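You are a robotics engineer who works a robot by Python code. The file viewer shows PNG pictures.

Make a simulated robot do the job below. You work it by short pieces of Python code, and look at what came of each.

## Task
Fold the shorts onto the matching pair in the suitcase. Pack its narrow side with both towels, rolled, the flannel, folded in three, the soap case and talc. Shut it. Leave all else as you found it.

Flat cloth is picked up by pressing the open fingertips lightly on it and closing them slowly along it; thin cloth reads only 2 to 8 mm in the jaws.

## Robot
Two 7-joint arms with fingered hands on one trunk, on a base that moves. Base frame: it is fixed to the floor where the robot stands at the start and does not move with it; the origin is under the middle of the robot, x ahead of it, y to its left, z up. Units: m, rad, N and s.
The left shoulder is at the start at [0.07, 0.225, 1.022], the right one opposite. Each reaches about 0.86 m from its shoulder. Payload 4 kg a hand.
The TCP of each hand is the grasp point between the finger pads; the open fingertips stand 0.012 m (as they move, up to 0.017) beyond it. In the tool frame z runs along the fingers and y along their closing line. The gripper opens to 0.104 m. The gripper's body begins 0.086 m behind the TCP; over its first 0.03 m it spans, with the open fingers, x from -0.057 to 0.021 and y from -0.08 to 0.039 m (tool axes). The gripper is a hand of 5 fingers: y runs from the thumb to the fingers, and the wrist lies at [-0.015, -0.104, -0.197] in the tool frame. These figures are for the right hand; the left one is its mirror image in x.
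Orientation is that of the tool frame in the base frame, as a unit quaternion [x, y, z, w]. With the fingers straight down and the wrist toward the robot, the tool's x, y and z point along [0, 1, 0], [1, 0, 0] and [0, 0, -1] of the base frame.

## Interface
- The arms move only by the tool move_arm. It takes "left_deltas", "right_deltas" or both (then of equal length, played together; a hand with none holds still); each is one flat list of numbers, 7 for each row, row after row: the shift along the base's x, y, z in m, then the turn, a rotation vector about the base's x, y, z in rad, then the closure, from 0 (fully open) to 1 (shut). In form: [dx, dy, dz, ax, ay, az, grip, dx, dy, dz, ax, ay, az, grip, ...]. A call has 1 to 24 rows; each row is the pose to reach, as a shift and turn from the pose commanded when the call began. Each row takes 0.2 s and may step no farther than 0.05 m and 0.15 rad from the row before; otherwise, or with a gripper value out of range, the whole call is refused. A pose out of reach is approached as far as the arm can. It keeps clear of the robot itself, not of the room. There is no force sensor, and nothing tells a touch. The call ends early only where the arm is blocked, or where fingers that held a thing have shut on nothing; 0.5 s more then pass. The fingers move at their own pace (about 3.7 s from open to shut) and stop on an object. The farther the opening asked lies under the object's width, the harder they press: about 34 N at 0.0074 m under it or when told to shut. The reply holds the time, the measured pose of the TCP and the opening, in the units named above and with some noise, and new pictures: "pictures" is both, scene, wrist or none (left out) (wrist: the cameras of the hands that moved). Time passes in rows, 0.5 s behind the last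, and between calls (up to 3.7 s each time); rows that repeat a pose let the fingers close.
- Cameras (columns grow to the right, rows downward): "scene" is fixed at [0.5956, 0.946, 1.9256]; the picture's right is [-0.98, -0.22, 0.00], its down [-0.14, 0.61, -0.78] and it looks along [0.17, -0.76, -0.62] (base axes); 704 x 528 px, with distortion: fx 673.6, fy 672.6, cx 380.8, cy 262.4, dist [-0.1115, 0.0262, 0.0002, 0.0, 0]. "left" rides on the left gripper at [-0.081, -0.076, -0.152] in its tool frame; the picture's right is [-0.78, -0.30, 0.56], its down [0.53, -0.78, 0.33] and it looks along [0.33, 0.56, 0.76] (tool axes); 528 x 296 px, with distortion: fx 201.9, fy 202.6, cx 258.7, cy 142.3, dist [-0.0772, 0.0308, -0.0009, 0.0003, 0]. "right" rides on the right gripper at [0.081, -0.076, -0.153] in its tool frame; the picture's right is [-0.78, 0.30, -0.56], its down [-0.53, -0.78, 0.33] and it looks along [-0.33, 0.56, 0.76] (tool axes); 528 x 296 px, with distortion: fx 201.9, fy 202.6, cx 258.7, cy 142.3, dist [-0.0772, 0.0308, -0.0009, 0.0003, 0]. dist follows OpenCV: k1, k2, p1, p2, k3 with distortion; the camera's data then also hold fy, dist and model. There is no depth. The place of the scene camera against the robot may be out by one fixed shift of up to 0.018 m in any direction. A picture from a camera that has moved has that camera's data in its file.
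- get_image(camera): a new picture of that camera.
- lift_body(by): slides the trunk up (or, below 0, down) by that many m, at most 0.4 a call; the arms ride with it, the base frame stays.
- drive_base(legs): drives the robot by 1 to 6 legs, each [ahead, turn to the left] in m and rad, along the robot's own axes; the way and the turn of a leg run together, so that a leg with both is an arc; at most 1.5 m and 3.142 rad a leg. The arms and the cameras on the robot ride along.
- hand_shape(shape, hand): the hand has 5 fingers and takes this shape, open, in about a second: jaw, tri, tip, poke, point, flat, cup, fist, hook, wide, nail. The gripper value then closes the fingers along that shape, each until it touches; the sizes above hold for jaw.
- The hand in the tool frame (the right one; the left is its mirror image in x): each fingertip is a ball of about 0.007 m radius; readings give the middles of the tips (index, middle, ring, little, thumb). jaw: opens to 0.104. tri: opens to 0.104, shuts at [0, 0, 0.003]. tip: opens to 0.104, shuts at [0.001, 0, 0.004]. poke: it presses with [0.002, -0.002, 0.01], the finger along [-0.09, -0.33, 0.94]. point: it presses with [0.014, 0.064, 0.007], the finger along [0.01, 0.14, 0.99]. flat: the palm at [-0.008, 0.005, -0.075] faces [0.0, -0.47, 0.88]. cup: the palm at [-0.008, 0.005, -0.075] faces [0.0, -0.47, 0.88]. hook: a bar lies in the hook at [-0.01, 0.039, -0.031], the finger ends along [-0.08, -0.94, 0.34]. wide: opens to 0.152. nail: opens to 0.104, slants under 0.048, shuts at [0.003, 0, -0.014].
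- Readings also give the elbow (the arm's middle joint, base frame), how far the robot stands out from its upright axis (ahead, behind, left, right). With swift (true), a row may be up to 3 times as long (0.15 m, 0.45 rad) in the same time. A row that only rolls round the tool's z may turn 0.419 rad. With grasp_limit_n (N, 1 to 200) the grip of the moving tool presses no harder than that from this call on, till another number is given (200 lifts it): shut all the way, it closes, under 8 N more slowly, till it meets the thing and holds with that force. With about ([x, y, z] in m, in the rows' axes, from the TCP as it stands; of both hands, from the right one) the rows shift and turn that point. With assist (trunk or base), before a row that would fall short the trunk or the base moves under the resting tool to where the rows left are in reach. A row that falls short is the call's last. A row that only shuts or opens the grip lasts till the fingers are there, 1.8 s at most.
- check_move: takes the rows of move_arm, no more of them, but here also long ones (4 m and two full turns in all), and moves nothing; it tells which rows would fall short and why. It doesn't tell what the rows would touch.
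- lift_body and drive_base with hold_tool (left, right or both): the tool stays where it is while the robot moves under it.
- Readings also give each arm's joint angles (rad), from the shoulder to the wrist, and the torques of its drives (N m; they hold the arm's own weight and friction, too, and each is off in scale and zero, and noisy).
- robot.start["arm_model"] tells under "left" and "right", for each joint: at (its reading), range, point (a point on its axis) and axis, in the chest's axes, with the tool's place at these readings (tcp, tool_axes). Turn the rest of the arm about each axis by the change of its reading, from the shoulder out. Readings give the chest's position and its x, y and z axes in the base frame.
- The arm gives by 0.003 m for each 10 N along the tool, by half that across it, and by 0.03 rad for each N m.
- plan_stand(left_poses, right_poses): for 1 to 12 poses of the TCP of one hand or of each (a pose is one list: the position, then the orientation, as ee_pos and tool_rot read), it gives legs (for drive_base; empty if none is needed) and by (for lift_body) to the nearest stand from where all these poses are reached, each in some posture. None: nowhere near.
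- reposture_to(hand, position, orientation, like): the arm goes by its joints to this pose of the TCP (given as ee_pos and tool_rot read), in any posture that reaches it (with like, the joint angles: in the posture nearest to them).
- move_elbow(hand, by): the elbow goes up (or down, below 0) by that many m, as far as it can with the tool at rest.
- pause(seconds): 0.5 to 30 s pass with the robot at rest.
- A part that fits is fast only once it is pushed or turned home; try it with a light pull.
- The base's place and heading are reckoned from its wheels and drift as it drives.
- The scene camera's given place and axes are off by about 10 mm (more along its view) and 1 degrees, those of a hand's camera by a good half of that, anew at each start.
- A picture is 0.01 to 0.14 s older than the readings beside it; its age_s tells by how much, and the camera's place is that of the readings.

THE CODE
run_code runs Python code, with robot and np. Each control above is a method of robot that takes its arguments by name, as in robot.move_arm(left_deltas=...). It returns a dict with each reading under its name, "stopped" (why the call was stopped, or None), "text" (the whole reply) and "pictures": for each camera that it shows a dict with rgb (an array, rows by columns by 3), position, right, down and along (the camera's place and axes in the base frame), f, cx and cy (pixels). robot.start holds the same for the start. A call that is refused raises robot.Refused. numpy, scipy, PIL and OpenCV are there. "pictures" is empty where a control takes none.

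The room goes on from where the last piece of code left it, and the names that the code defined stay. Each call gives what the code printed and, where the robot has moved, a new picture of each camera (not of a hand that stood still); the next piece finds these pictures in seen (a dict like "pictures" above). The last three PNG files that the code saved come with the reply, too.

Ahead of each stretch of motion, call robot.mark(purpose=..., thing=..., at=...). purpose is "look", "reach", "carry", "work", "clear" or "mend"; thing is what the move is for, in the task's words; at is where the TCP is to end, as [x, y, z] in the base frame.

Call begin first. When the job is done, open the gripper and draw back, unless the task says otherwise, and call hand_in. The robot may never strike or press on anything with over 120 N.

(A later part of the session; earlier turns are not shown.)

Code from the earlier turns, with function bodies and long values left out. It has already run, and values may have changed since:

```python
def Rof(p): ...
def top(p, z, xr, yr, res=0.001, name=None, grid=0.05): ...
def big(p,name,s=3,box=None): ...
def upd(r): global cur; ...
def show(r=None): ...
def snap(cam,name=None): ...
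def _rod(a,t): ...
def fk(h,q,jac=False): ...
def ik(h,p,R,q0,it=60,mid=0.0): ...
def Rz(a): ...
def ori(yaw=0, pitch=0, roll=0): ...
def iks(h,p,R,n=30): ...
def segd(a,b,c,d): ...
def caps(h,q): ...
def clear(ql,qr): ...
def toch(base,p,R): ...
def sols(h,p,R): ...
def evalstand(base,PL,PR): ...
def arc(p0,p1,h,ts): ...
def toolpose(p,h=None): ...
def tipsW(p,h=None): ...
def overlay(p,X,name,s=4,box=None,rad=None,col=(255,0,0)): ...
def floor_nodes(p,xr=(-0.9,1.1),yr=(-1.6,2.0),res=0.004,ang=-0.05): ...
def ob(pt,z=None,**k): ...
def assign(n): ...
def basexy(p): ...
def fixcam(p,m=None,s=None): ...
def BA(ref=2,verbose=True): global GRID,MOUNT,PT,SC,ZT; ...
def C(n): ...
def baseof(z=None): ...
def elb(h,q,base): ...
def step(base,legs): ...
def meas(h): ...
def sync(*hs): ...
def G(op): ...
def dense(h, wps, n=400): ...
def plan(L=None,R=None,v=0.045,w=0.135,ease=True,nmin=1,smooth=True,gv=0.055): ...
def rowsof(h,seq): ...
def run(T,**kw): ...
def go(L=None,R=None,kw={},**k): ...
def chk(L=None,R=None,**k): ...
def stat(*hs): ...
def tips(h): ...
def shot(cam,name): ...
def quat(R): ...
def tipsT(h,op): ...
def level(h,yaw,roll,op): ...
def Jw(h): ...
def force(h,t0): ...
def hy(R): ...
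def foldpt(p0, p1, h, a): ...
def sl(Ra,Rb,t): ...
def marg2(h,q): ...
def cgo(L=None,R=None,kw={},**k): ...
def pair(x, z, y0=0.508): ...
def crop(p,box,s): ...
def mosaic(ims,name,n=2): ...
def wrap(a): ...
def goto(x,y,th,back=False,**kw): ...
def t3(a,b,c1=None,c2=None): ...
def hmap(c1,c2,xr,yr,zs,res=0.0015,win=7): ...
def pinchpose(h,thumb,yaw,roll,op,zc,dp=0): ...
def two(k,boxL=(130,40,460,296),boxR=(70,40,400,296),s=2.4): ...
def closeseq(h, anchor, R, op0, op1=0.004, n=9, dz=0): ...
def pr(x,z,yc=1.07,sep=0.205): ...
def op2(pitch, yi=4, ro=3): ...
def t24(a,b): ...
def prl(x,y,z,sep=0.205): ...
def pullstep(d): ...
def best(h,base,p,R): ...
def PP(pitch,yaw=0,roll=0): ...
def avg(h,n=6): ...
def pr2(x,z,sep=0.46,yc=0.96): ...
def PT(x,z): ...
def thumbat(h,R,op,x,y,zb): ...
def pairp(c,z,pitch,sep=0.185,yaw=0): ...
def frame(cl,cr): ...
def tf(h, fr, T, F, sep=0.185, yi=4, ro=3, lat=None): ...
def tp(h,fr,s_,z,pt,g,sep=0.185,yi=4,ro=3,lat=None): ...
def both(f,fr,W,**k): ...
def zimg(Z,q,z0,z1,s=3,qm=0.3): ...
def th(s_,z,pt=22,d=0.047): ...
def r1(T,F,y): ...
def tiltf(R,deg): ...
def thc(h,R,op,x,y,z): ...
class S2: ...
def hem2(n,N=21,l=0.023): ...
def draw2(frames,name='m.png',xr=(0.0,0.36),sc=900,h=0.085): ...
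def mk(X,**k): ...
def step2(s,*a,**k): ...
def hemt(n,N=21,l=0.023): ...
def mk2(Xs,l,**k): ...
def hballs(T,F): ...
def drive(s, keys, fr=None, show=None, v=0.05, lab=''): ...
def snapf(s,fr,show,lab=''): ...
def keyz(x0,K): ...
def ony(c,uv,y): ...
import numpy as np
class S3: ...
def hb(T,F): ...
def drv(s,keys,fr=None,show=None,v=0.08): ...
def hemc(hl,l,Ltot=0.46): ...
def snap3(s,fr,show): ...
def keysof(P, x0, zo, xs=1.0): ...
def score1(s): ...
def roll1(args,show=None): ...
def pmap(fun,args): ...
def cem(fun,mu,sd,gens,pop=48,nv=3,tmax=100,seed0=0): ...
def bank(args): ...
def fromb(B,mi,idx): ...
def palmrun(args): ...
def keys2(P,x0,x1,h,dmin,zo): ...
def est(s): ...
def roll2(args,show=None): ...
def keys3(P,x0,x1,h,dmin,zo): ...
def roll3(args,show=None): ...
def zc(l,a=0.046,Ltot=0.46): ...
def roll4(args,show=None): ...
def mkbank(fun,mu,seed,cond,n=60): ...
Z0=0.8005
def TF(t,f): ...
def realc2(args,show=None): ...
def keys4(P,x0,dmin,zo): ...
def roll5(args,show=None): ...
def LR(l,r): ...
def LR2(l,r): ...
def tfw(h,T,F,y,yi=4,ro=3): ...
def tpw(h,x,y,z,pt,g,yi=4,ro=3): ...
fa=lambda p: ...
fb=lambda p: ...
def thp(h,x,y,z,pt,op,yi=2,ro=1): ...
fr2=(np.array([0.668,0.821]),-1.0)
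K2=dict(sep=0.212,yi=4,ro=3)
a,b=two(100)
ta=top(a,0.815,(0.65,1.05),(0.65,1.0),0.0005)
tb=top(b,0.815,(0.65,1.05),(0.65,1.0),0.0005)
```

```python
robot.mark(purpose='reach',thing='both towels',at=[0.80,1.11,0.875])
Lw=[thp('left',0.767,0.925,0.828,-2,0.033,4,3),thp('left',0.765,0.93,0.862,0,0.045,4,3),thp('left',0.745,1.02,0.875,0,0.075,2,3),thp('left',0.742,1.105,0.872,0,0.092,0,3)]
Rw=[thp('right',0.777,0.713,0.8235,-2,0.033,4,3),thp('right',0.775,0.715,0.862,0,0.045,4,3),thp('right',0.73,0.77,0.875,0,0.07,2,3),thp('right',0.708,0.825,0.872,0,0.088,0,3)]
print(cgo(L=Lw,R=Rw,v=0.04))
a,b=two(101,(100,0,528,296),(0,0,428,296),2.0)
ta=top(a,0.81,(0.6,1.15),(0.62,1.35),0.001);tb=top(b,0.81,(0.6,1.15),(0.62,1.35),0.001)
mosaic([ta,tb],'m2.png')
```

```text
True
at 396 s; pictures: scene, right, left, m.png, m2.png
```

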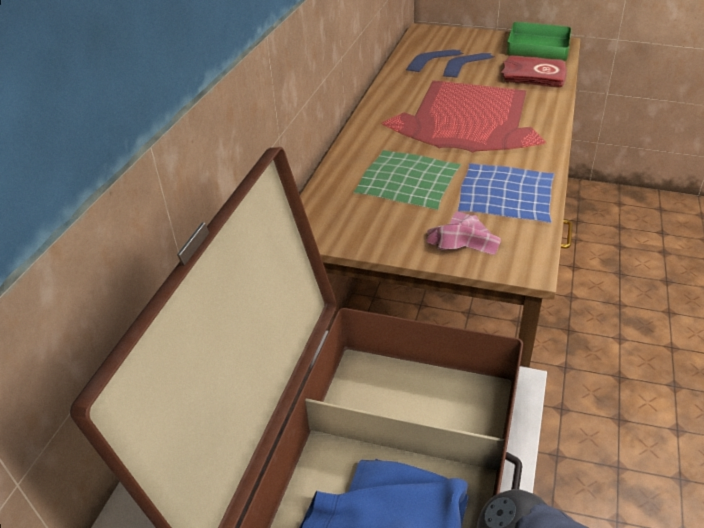

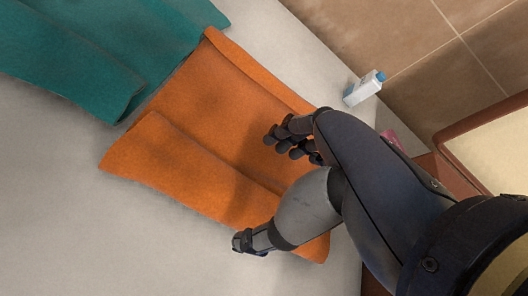

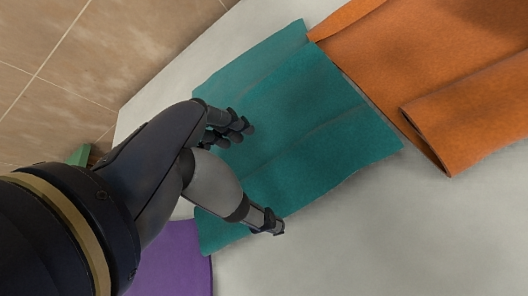

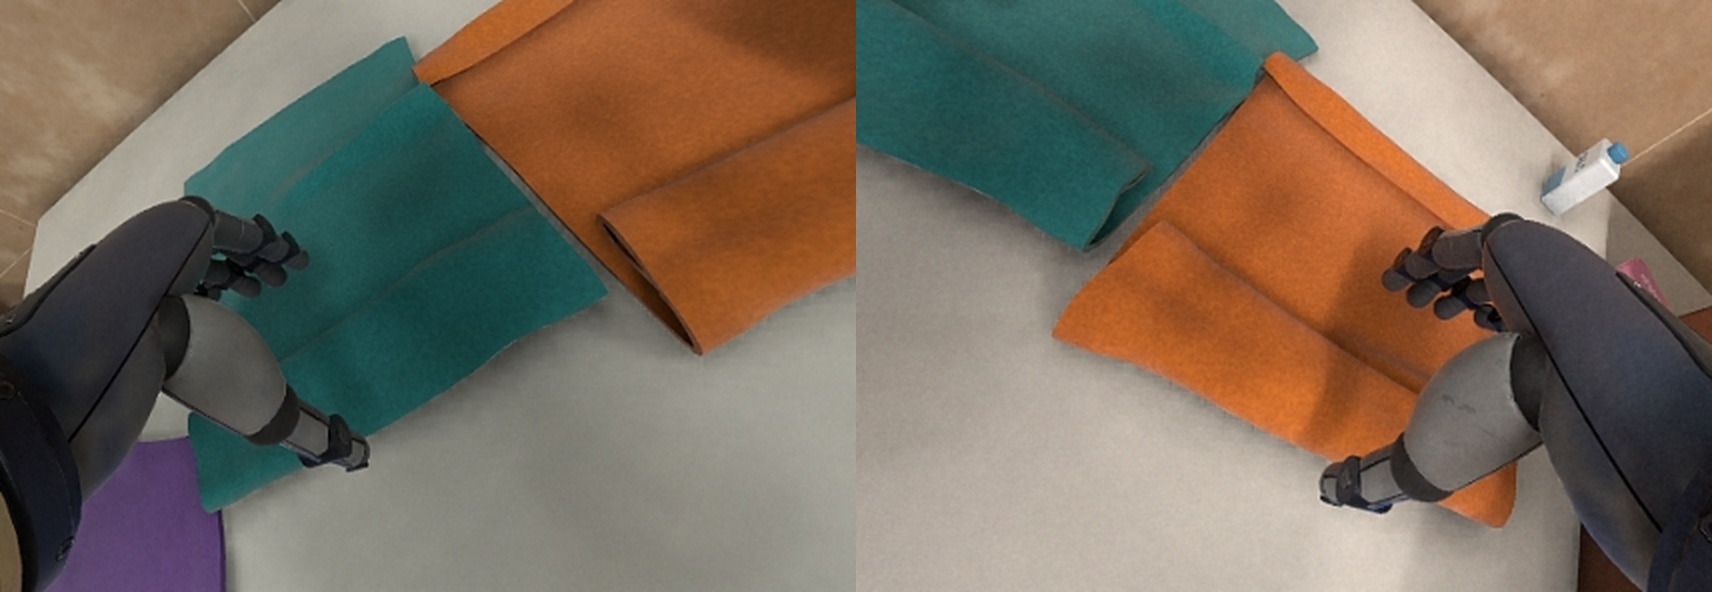

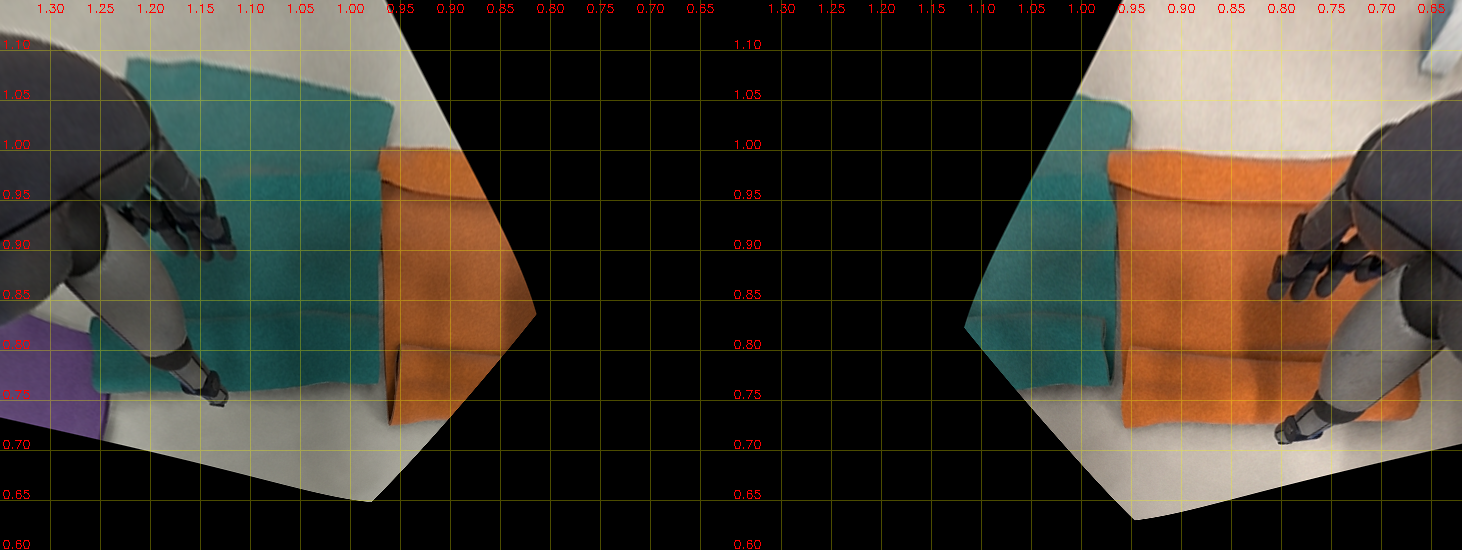

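```python
robot.mark(purpose='carry',thing='both towels',at=[0.622,1.085,0.813])
def fp(h,x,y,z,op=0.092,tz=0.005): return tfw(h,(x-op-0.0144,z+tz),(x,z),y,0,3)
print(cgo(L=[fp('left',0.851,1.105,0.8083)],R=[fp('right',0.814,0.825,0.8083,0.088)],v=0.03))
print(tips('left').round(4),tips('right').round(4))
print(cgo(L=[fp('left',0.81,1.083,0.8083),fp('left',0.673,1.080,0.8083)],R=[fp('right',0.787,0.805,0.8083,0.088),fp('right',0.659,0.800,0.8083,0.088)],v=0.025))
stat();a,b=two(102,(100,0,528,296),(0,0,428,296),2.0)
```

```text
True
[[0.8502 1.0988 0.8116]
 [0.8507 1.1159 0.8104]
 [0.8512 1.1327 0.8124]
 [0.8508 1.149  0.8301]
 [0.7432 1.1052 0.8155]] [[0.8139 0.8312 0.8104]
 [0.815  0.8132 0.8111]
 [0.8143 0.7967 0.8133]
 [0.8135 0.7815 0.827 ]
 [0.7105 0.8255 0.8142]]
True
left pos [0.6214 1.0792 0.8166] err [ 1.5 -0.9  2.5] rot [-0.001 -0.012 -0.003] open 0.0925 q [0.749, 0.794, -1.765, 2.128, -0.016, -1.319, 1.792] tq [6.36, 0.77, 2.08, 3.8, 0.57, 0.05, 0.1] elb [0.519, 1.399, 1.116]
right pos [0.6087 0.8006 0.8155] err [0.8 0.7 1.4] rot [-0.    -0.012 -0.002] open 0.0854 q [0.77, 0.86, -1.77, 2.122, -0.014, -1.175, 1.684] tq [6.48, 5.3, 1.97, 5.87, 0.19, -0.11, -0.05] elb [0.453, 0.493, 1.13]
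t 399.8 chest [0.2561, 0.9689, 1.2978]
at 400 s; pictures: scene, right, left, m.png
```

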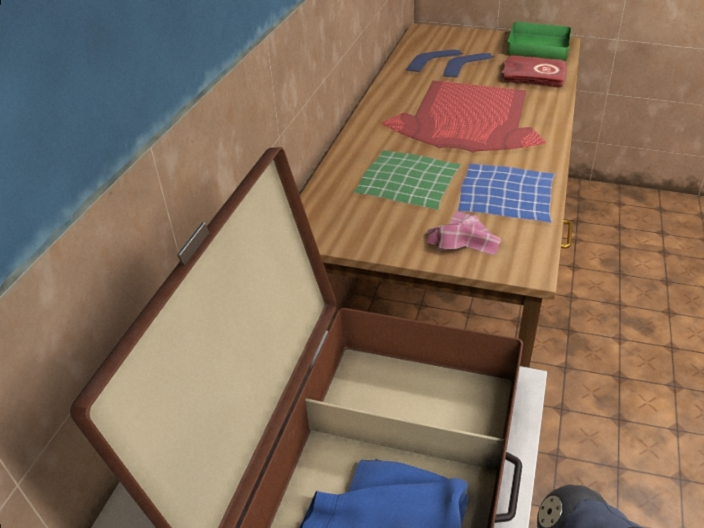

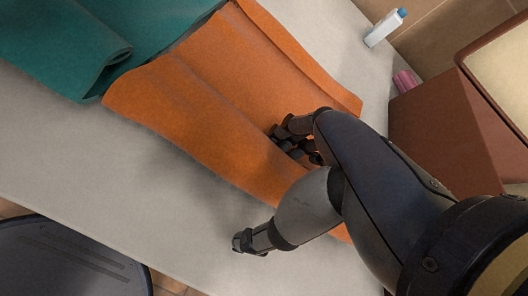

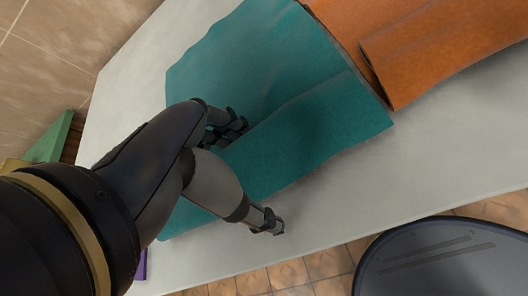

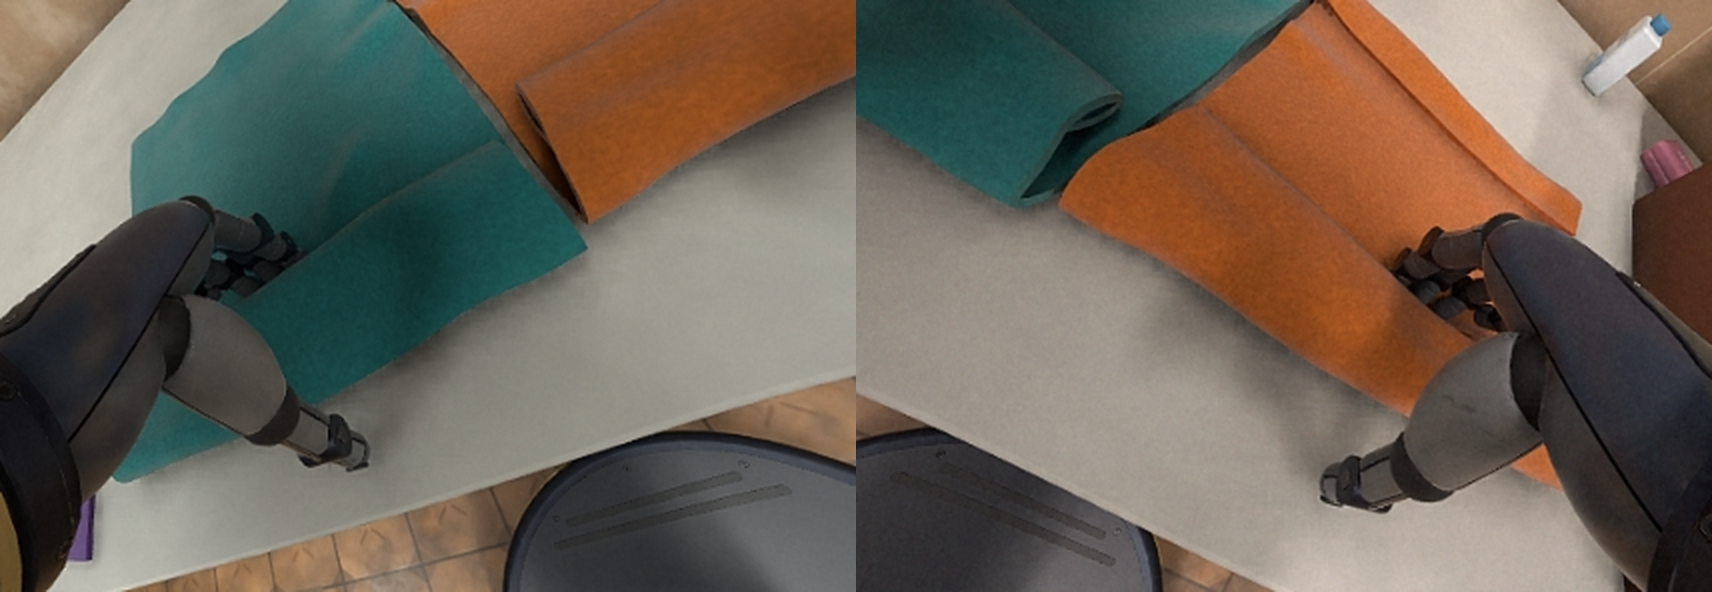

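```python
ta=top(a,0.81,(0.5,1.05),(0.6,1.35),0.001);tb=top(b,0.81,(0.5,1.05),(0.6,1.35),0.001)
mosaic([ta,tb],'m2.png')
```

```text
at 400 s; pictures: m2.png
```

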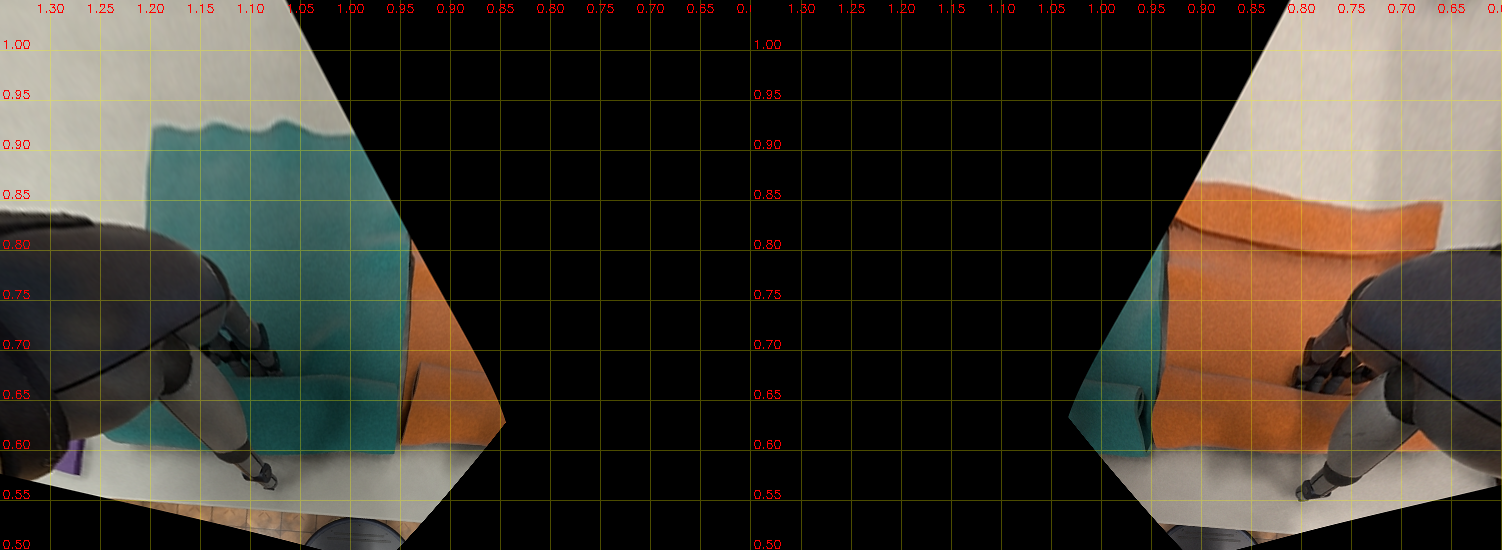

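```python
robot.mark(purpose='reach',thing='orange towel',at=[0.808,0.885,0.815])
Lw=[fp('left',0.680,1.080,0.85),tfw('left',(0.66,0.875),(0.735,0.88),0.99,3,3),tfw('left',(0.785,0.85),(0.833,0.855),0.886,4,3)]
Rw=[fp('right',0.666,0.80,0.85,0.088),tfw('right',(0.645,0.875),(0.72,0.88),0.75,3,3),tfw('right',(0.763,0.85),(0.811,0.855),0.699,4,3)]
print(cgo(L=Lw,R=Rw,v=0.045))
a,b=two(103)
ta=top(a,0.81,(0.55,0.95),(0.62,1.02),0.0006);tb=top(b,0.81,(0.55,0.95),(0.62,1.02),0.0006)
mosaic([ta,tb],'m2.png')
```

```text
True
at 403 s; pictures: scene, right, left, m.png, m2.png
```

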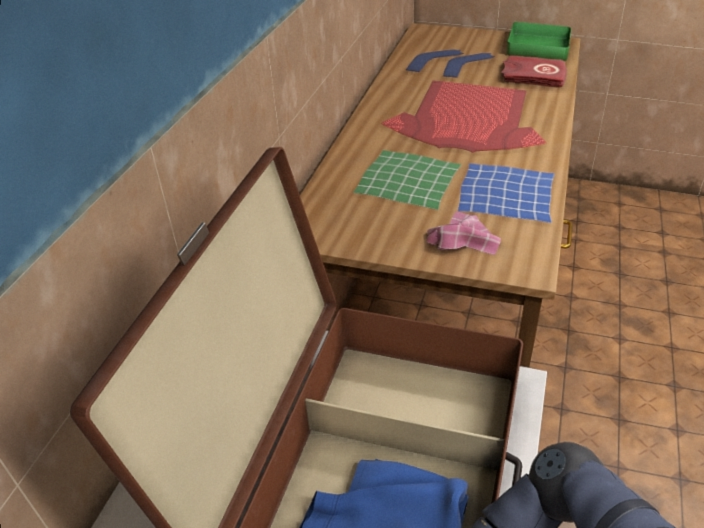

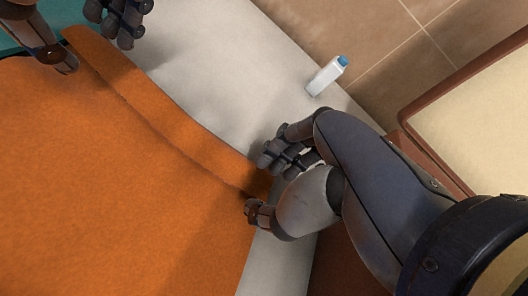

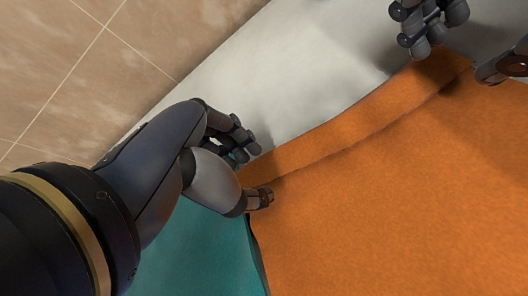

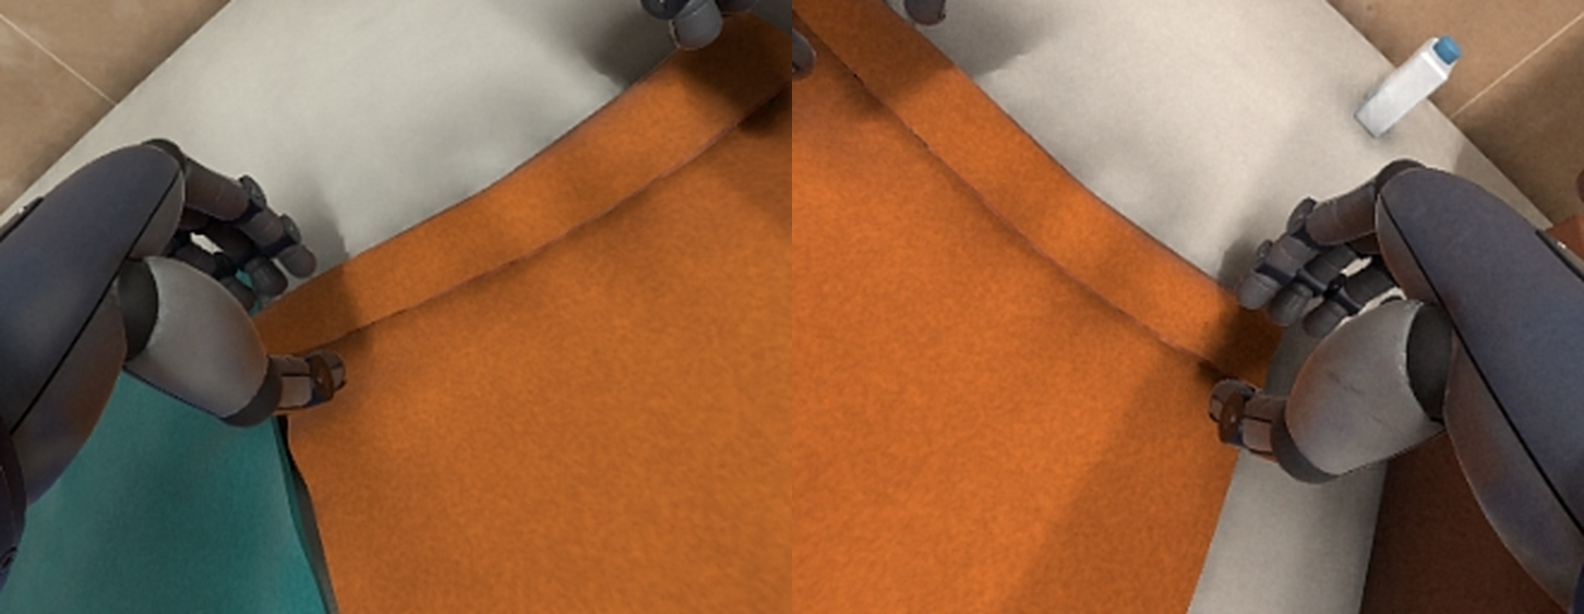

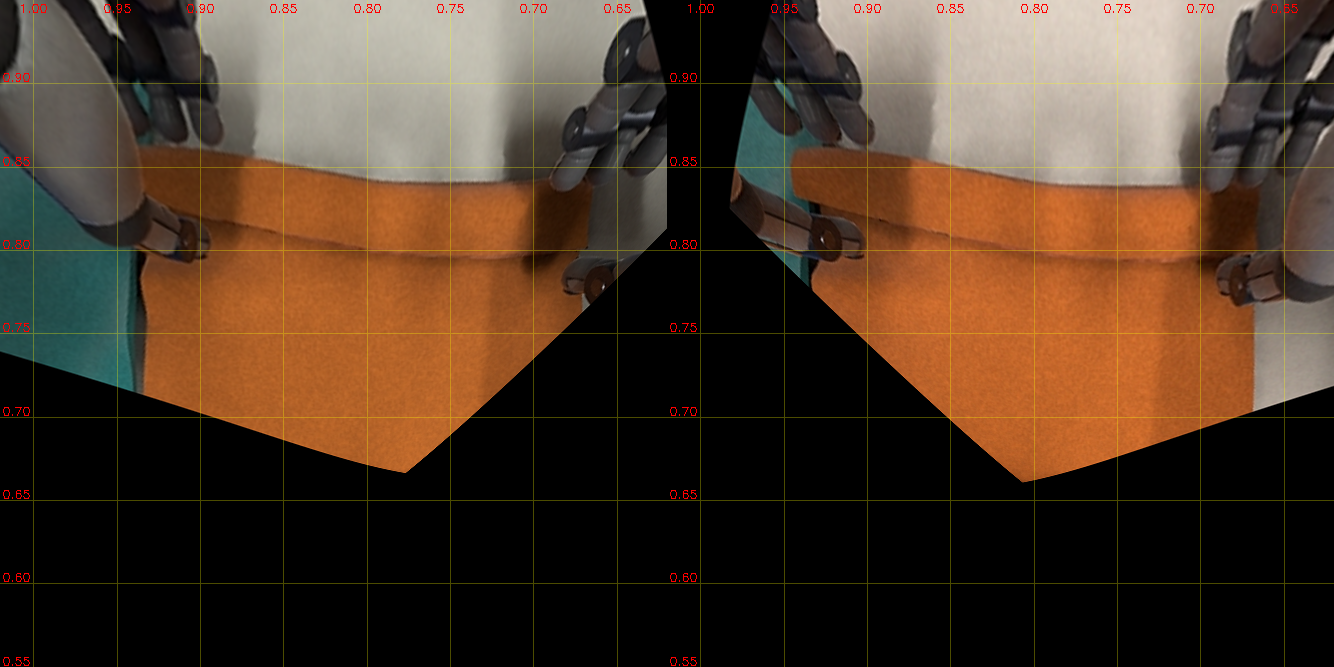

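```python
robot.mark(purpose='work',thing='orange towel',at=[0.835,0.886,0.815])
print(cgo(L=[tfw('left',(0.783,0.8083),(0.826,0.8135),0.886,2,3)],R=[tfw('right',(0.762,0.8083),(0.805,0.8135),0.699,2,3)],v=0.03))
print(tips('left').round(4),tips('right').round(4))
print(cgo(L=[tfw('left',(0.783,0.8083),(0.855,0.8132),0.886,2,3),tfw('left',(0.783,0.8083),(0.882,0.8125),0.886,2,3)],R=[tfw('right',(0.762,0.8083),(0.835,0.8132),0.699,2,3),tfw('right',(0.762,0.8083),(0.865,0.8125),0.699,2,3)],gv=0.045))
a,b=two(104)
```

```text
True
[[0.8249 0.8775 0.8167]
 [0.8258 0.8951 0.8161]
 [0.8256 0.9112 0.8196]
 [0.8276 0.9257 0.8307]
 [0.7823 0.885  0.8112]] [[0.8009 0.7074 0.8161]
 [0.8049 0.6902 0.8157]
 [0.8028 0.6743 0.8183]
 [0.803  0.6572 0.8289]
 [0.7641 0.7    0.8131]]
True
at 407 s; pictures: scene, right, left, m.png
```

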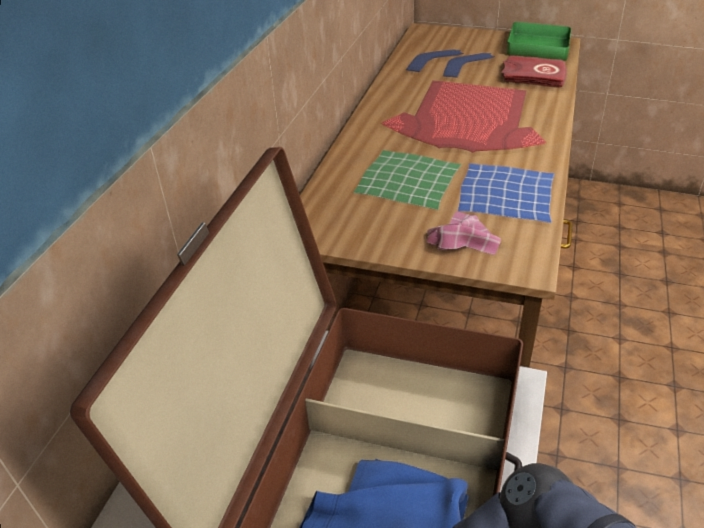

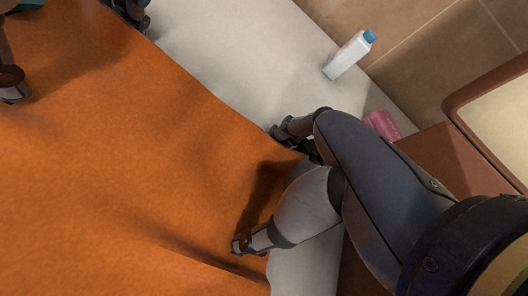

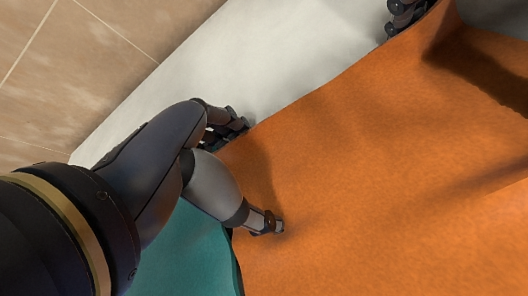

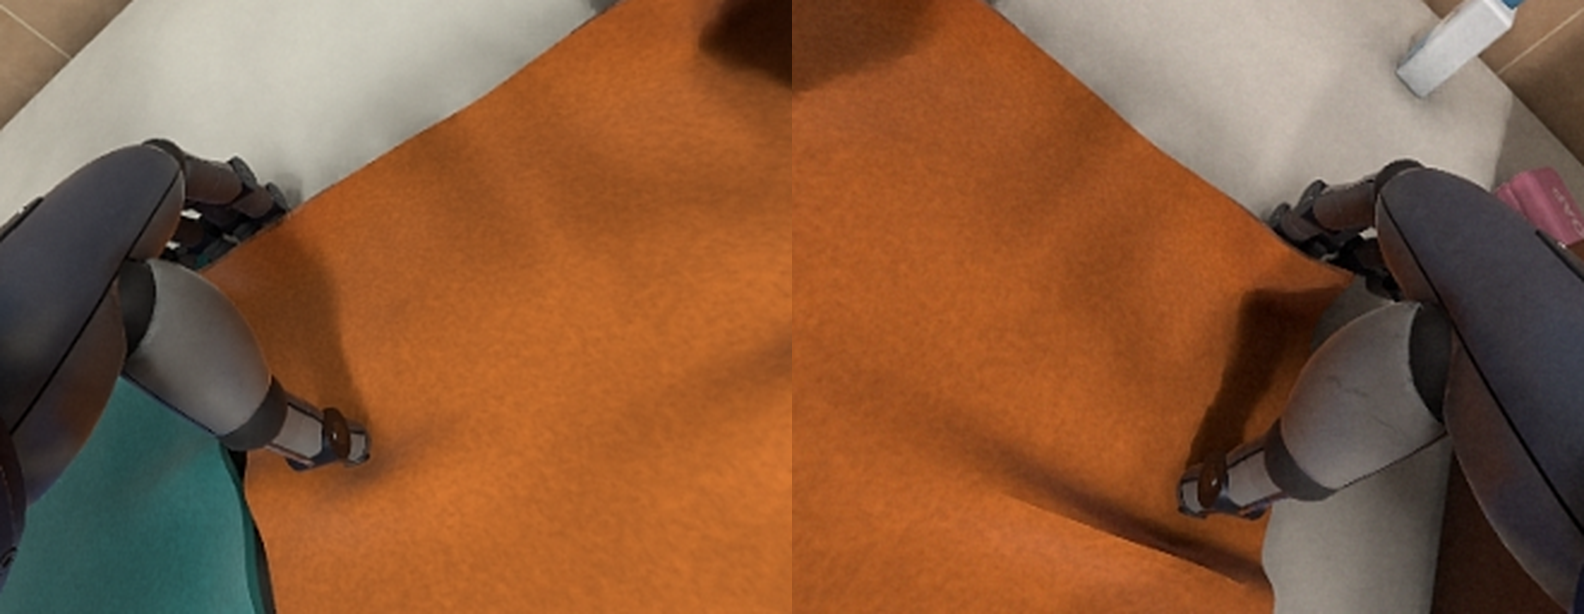

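```python
robot.mark(purpose='reach',thing='orange towel',at=[0.612,0.91,0.865])
Lw=[tfw('left',(0.790,0.8095),(0.892,0.816),0.886,2,3),tfw('left',(0.798,0.85),(0.90,0.866),0.886,2,3),tfw('left',(0.70,0.872),(0.785,0.885),0.897,3,3),thp('left',0.578,0.908,0.858,10,0.052,4,3)]
Rw=[tfw('right',(0.774,0.8095),(0.878,0.816),0.699,2,3),tfw('right',(0.782,0.85),(0.886,0.866),0.699,2,3),tfw('right',(0.69,0.872),(0.775,0.885),0.70,3,3),thp('right',0.578,0.70,0.858,10,0.052,4,3)]
print(cgo(L=Lw,R=Rw,v=0.04))
stat();a,b=two(105)
ta=top(a,0.812,(0.53,0.95),(0.62,1.02),0.0006);tb=top(b,0.812,(0.53,0.95),(0.62,1.02),0.0006)
mosaic([ta,tb],'m2.png')
```

```text
True
left pos [0.6094 0.9053 0.8679] err [-0.6 -0.5  0.9] rot [-0.003  0.005  0.001] open 0.0541 q [0.794, 0.234, -1.831, 1.993, -0.11, -1.738, 1.824] tq [11.02, -3.11, 5.36, 3.65, -0.61, 0.05, 0.16] elb [0.573, 1.232, 1.066]
right pos [0.6095 0.7026 0.867 ] err [-0.5  0.4 -0. ] rot [ 0.005 -0.     0.002] open 0.0504 q [0.705, 1.258, -1.728, 2.253, -0.363, -0.897, 1.749] tq [6.0, 7.61, 2.71, 5.58, -0.82, -0.18, -0.08] elb [0.367, 0.428, 1.204]
t 409.9 chest [0.2565, 0.9686, 1.2979]
at 410 s; pictures: scene, right, left, m.png, m2.png
```

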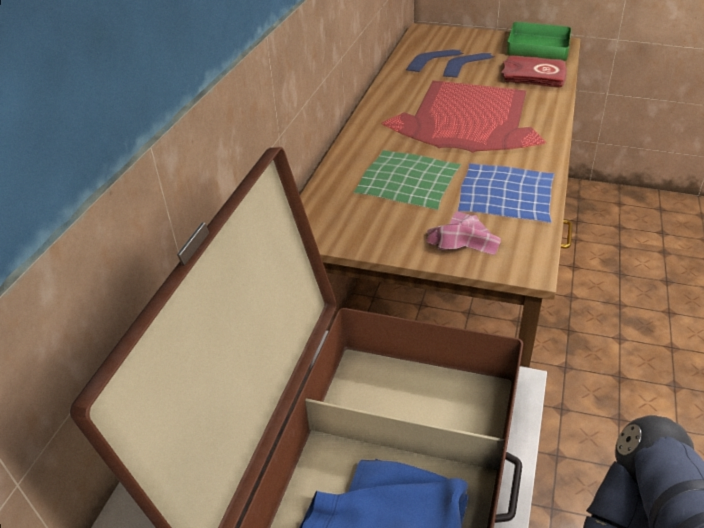

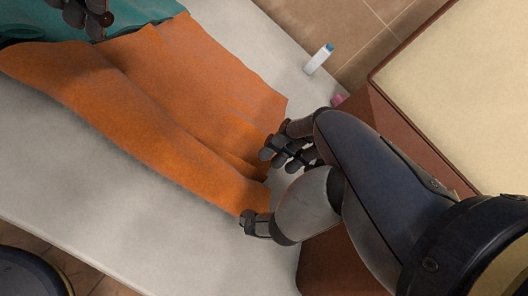

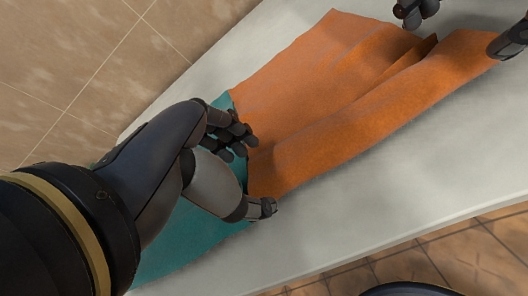

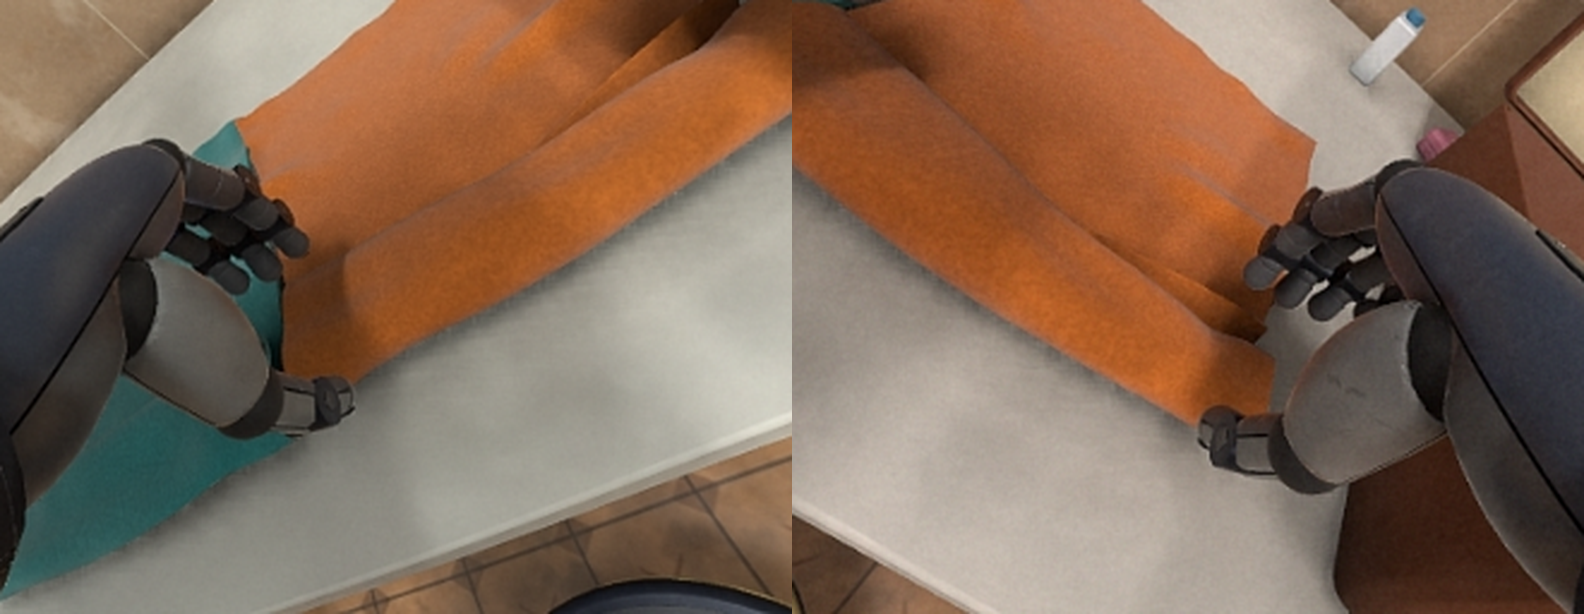

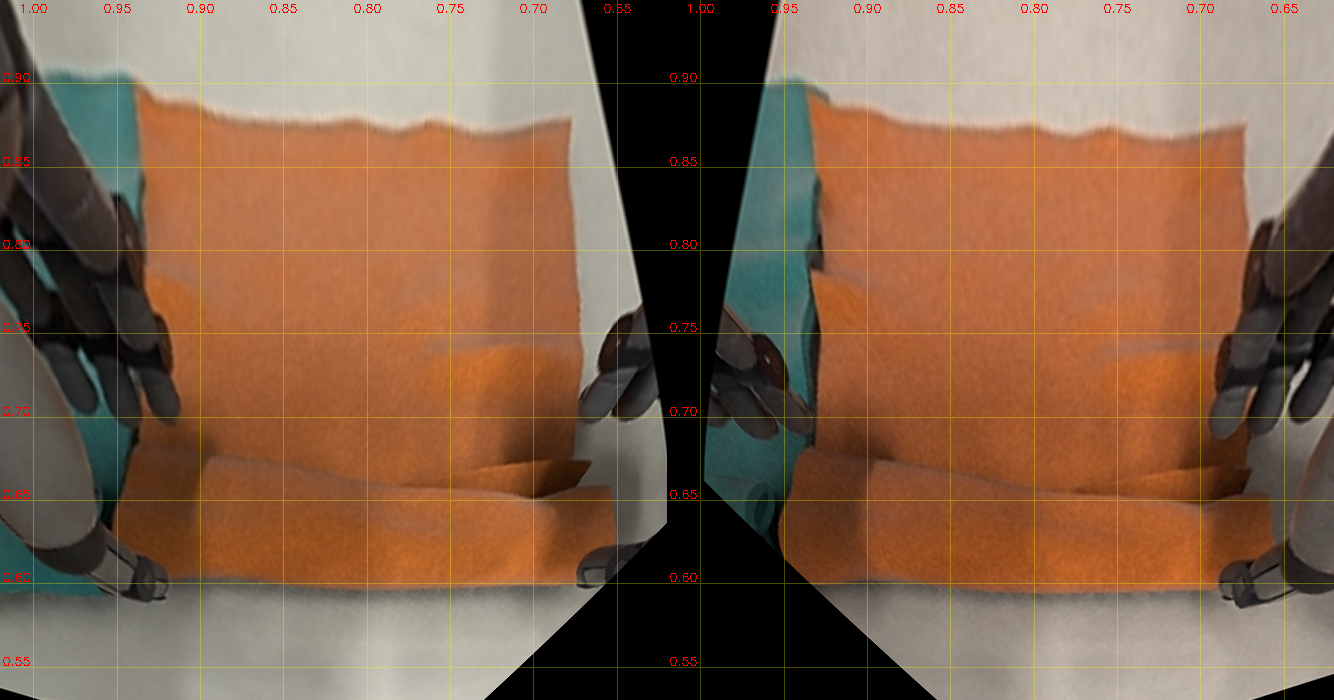

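```python
fr=frame(np.array([0.603,0.910]),np.array([0.598,0.702]));print(fr);K=dict(sep=0.208,yi=4,ro=3)
robot.mark(purpose='work',thing='orange towel',at=[0.63,0.91,0.82])
print(cgo(**both(tf,fr,[TF((-0.019,0.028),(0.044,0.04)),TF((-0.016,0.0060),(0.044,0.0170))],**K),v=0.025))
print(tips('left').round(4),tips('right').round(4))
a,b=two(106)
W=both(tf,fr,[TF((0.008,0.0058),(0.044,0.0155)),TF((0.013,0.013),(0.043,0.0175))],**K)
for k in W: W[k].append((W[k][-1][0],W[k][-1][1],1.0))
print(cgo(**W,gv=0.04,kw=dict(grasp_limit_n=10)))
stat();print(tips('left').round(4),tips('right').round(4));a,b=two(107)
```

```text
(array([0.6005, 0.806 ]), np.float64(-1.377037193772745))
True
[[0.6449 0.8982 0.8212]
 [0.6475 0.9144 0.8202]
 [0.6491 0.9315 0.8236]
 [0.65   0.9459 0.8354]
 [0.5879 0.9089 0.8095]] [[0.6408 0.7124 0.8197]
 [0.6414 0.6956 0.8193]
 [0.6421 0.6796 0.8215]
 [0.6431 0.6622 0.8341]
 [0.5842 0.7034 0.8089]]
True
left pos [0.6296 0.9075 0.8202] err [-0.7 -0.9  1.2] rot [ 0.003 -0.001 -0.003] open 0.0222 q [0.768, 0.251, -1.857, 1.841, -0.152, -1.566, 1.843] tq [9.7, -2.1, 4.2, 3.58, -0.23, -0.22, 0.14] elb [0.566, 1.238, 1.061]
right pos [0.6247 0.7027 0.8197] err [-0.7  0.4  0.7] rot [-0.     0.001 -0.004] open 0.0186 q [0.667, 1.141, -1.733, 2.086, -0.415, -0.887, 1.827] tq [5.12, 8.45, 2.5, 5.01, -0.57, -0.46, -0.08] elb [0.386, 0.443, 1.174]
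t 414.4 chest [0.2561, 0.9687, 1.2979]
[[0.6462 0.8999 0.8206]
 [0.6492 0.917  0.8198]
 [0.6465 0.9333 0.821 ]
 [0.6471 0.9496 0.833 ]
 [0.6164 0.9075 0.8156]] [[0.6397 0.7087 0.8196]
 [0.6418 0.6933 0.8192]
 [0.6367 0.6759 0.8199]
 [0.6392 0.6593 0.8322]
 [0.6171 0.7033 0.8181]]
at 414 s; pictures: scene, right, left, m.png
```

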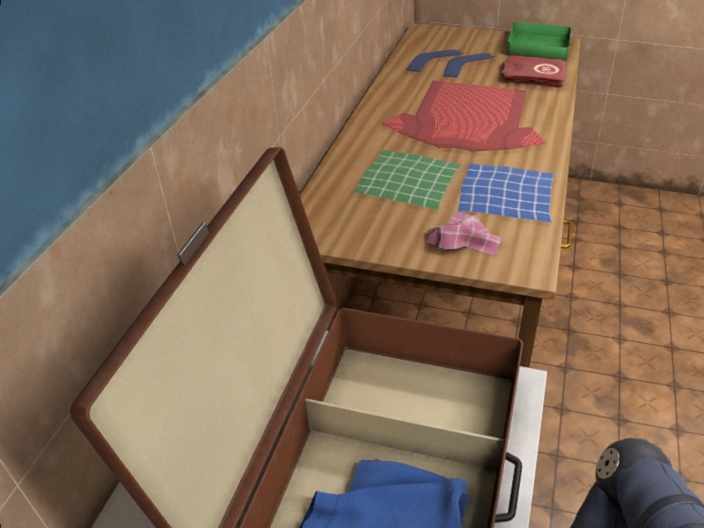

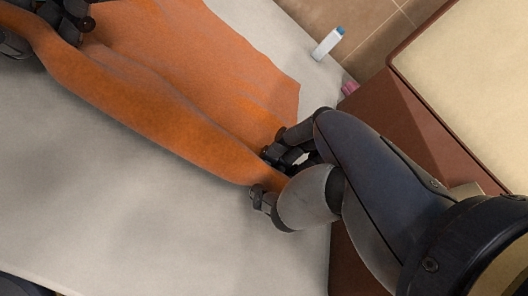

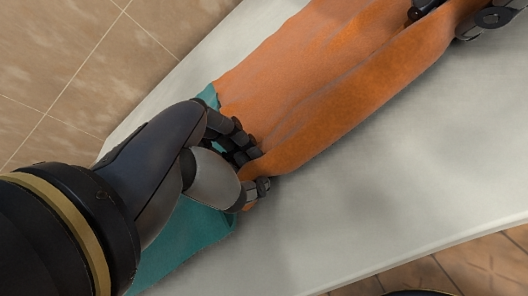

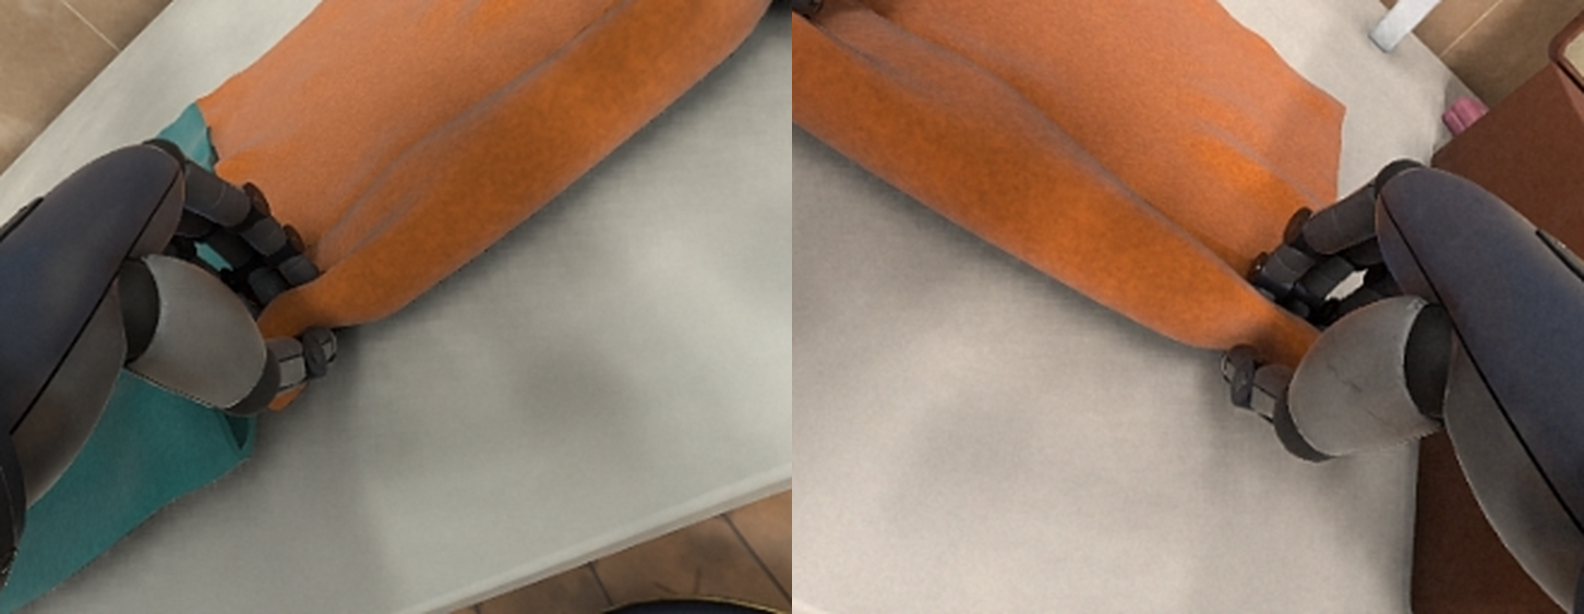

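```python
fr2=frame(np.array([0.592,0.910]),np.array([0.583,0.701]));K2=dict(sep=0.21,yi=4,ro=3)
robot.mark(purpose='work',thing='orange towel',at=[0.689,0.908,0.83])
print(cgo(**both(tp,fr2,[(0.026,Z0+0.024,5,1),(0.044,Z0+0.045,-4,1),(0.066,Z0+0.047,-28,1),(0.097,Z0+0.030,-38,1)],**K2),v=0.02,w=0.1))
stat();print(tips('left').round(4),tips('right').round(4));a,b=two(108)
ta=top(a,0.82,(0.55,0.85),(0.62,1.0),0.0005);tb=top(b,0.82,(0.55,0.85),(0.62,1.0),0.0005)
mosaic([ta,tb],'m2.png')
```

```text
True
left pos [0.6877 0.9049 0.8318] err [-1.2 -1.3  1.3] rot [-0.002  0.001  0.003] open 0.0154 q [0.942, 0.197, -1.456, 1.342, 1.028, -1.347, 1.145] tq [16.56, -1.27, 5.77, 3.28, 0.04, 0.01, 0.13] elb [0.61, 1.217, 1.107]
right pos [0.6798 0.6967 0.8302] err [-0.1  0.3 -0.3] rot [0.001 0.002 0.002] open 0.0149 q [1.18, 0.841, -1.798, 1.553, 1.372, -1.019, 0.728] tq [12.89, 3.54, 4.21, 1.84, -0.17, -0.48, -0.15] elb [0.511, 0.493, 1.204]
t 416.9 chest [0.2559, 0.9687, 1.2979]
[[0.6944 0.8968 0.8212]
 [0.6983 0.9148 0.8191]
 [0.6971 0.9305 0.8227]
 [0.7069 0.9463 0.8301]
 [0.6782 0.903  0.8361]] [[0.6883 0.7036 0.8205]
 [0.6879 0.6863 0.8191]
 [0.6871 0.67   0.822 ]
 [0.6952 0.6544 0.8286]
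 [0.6728 0.697  0.8355]]
at 417 s; pictures: scene, right, left, m.png, m2.png
```

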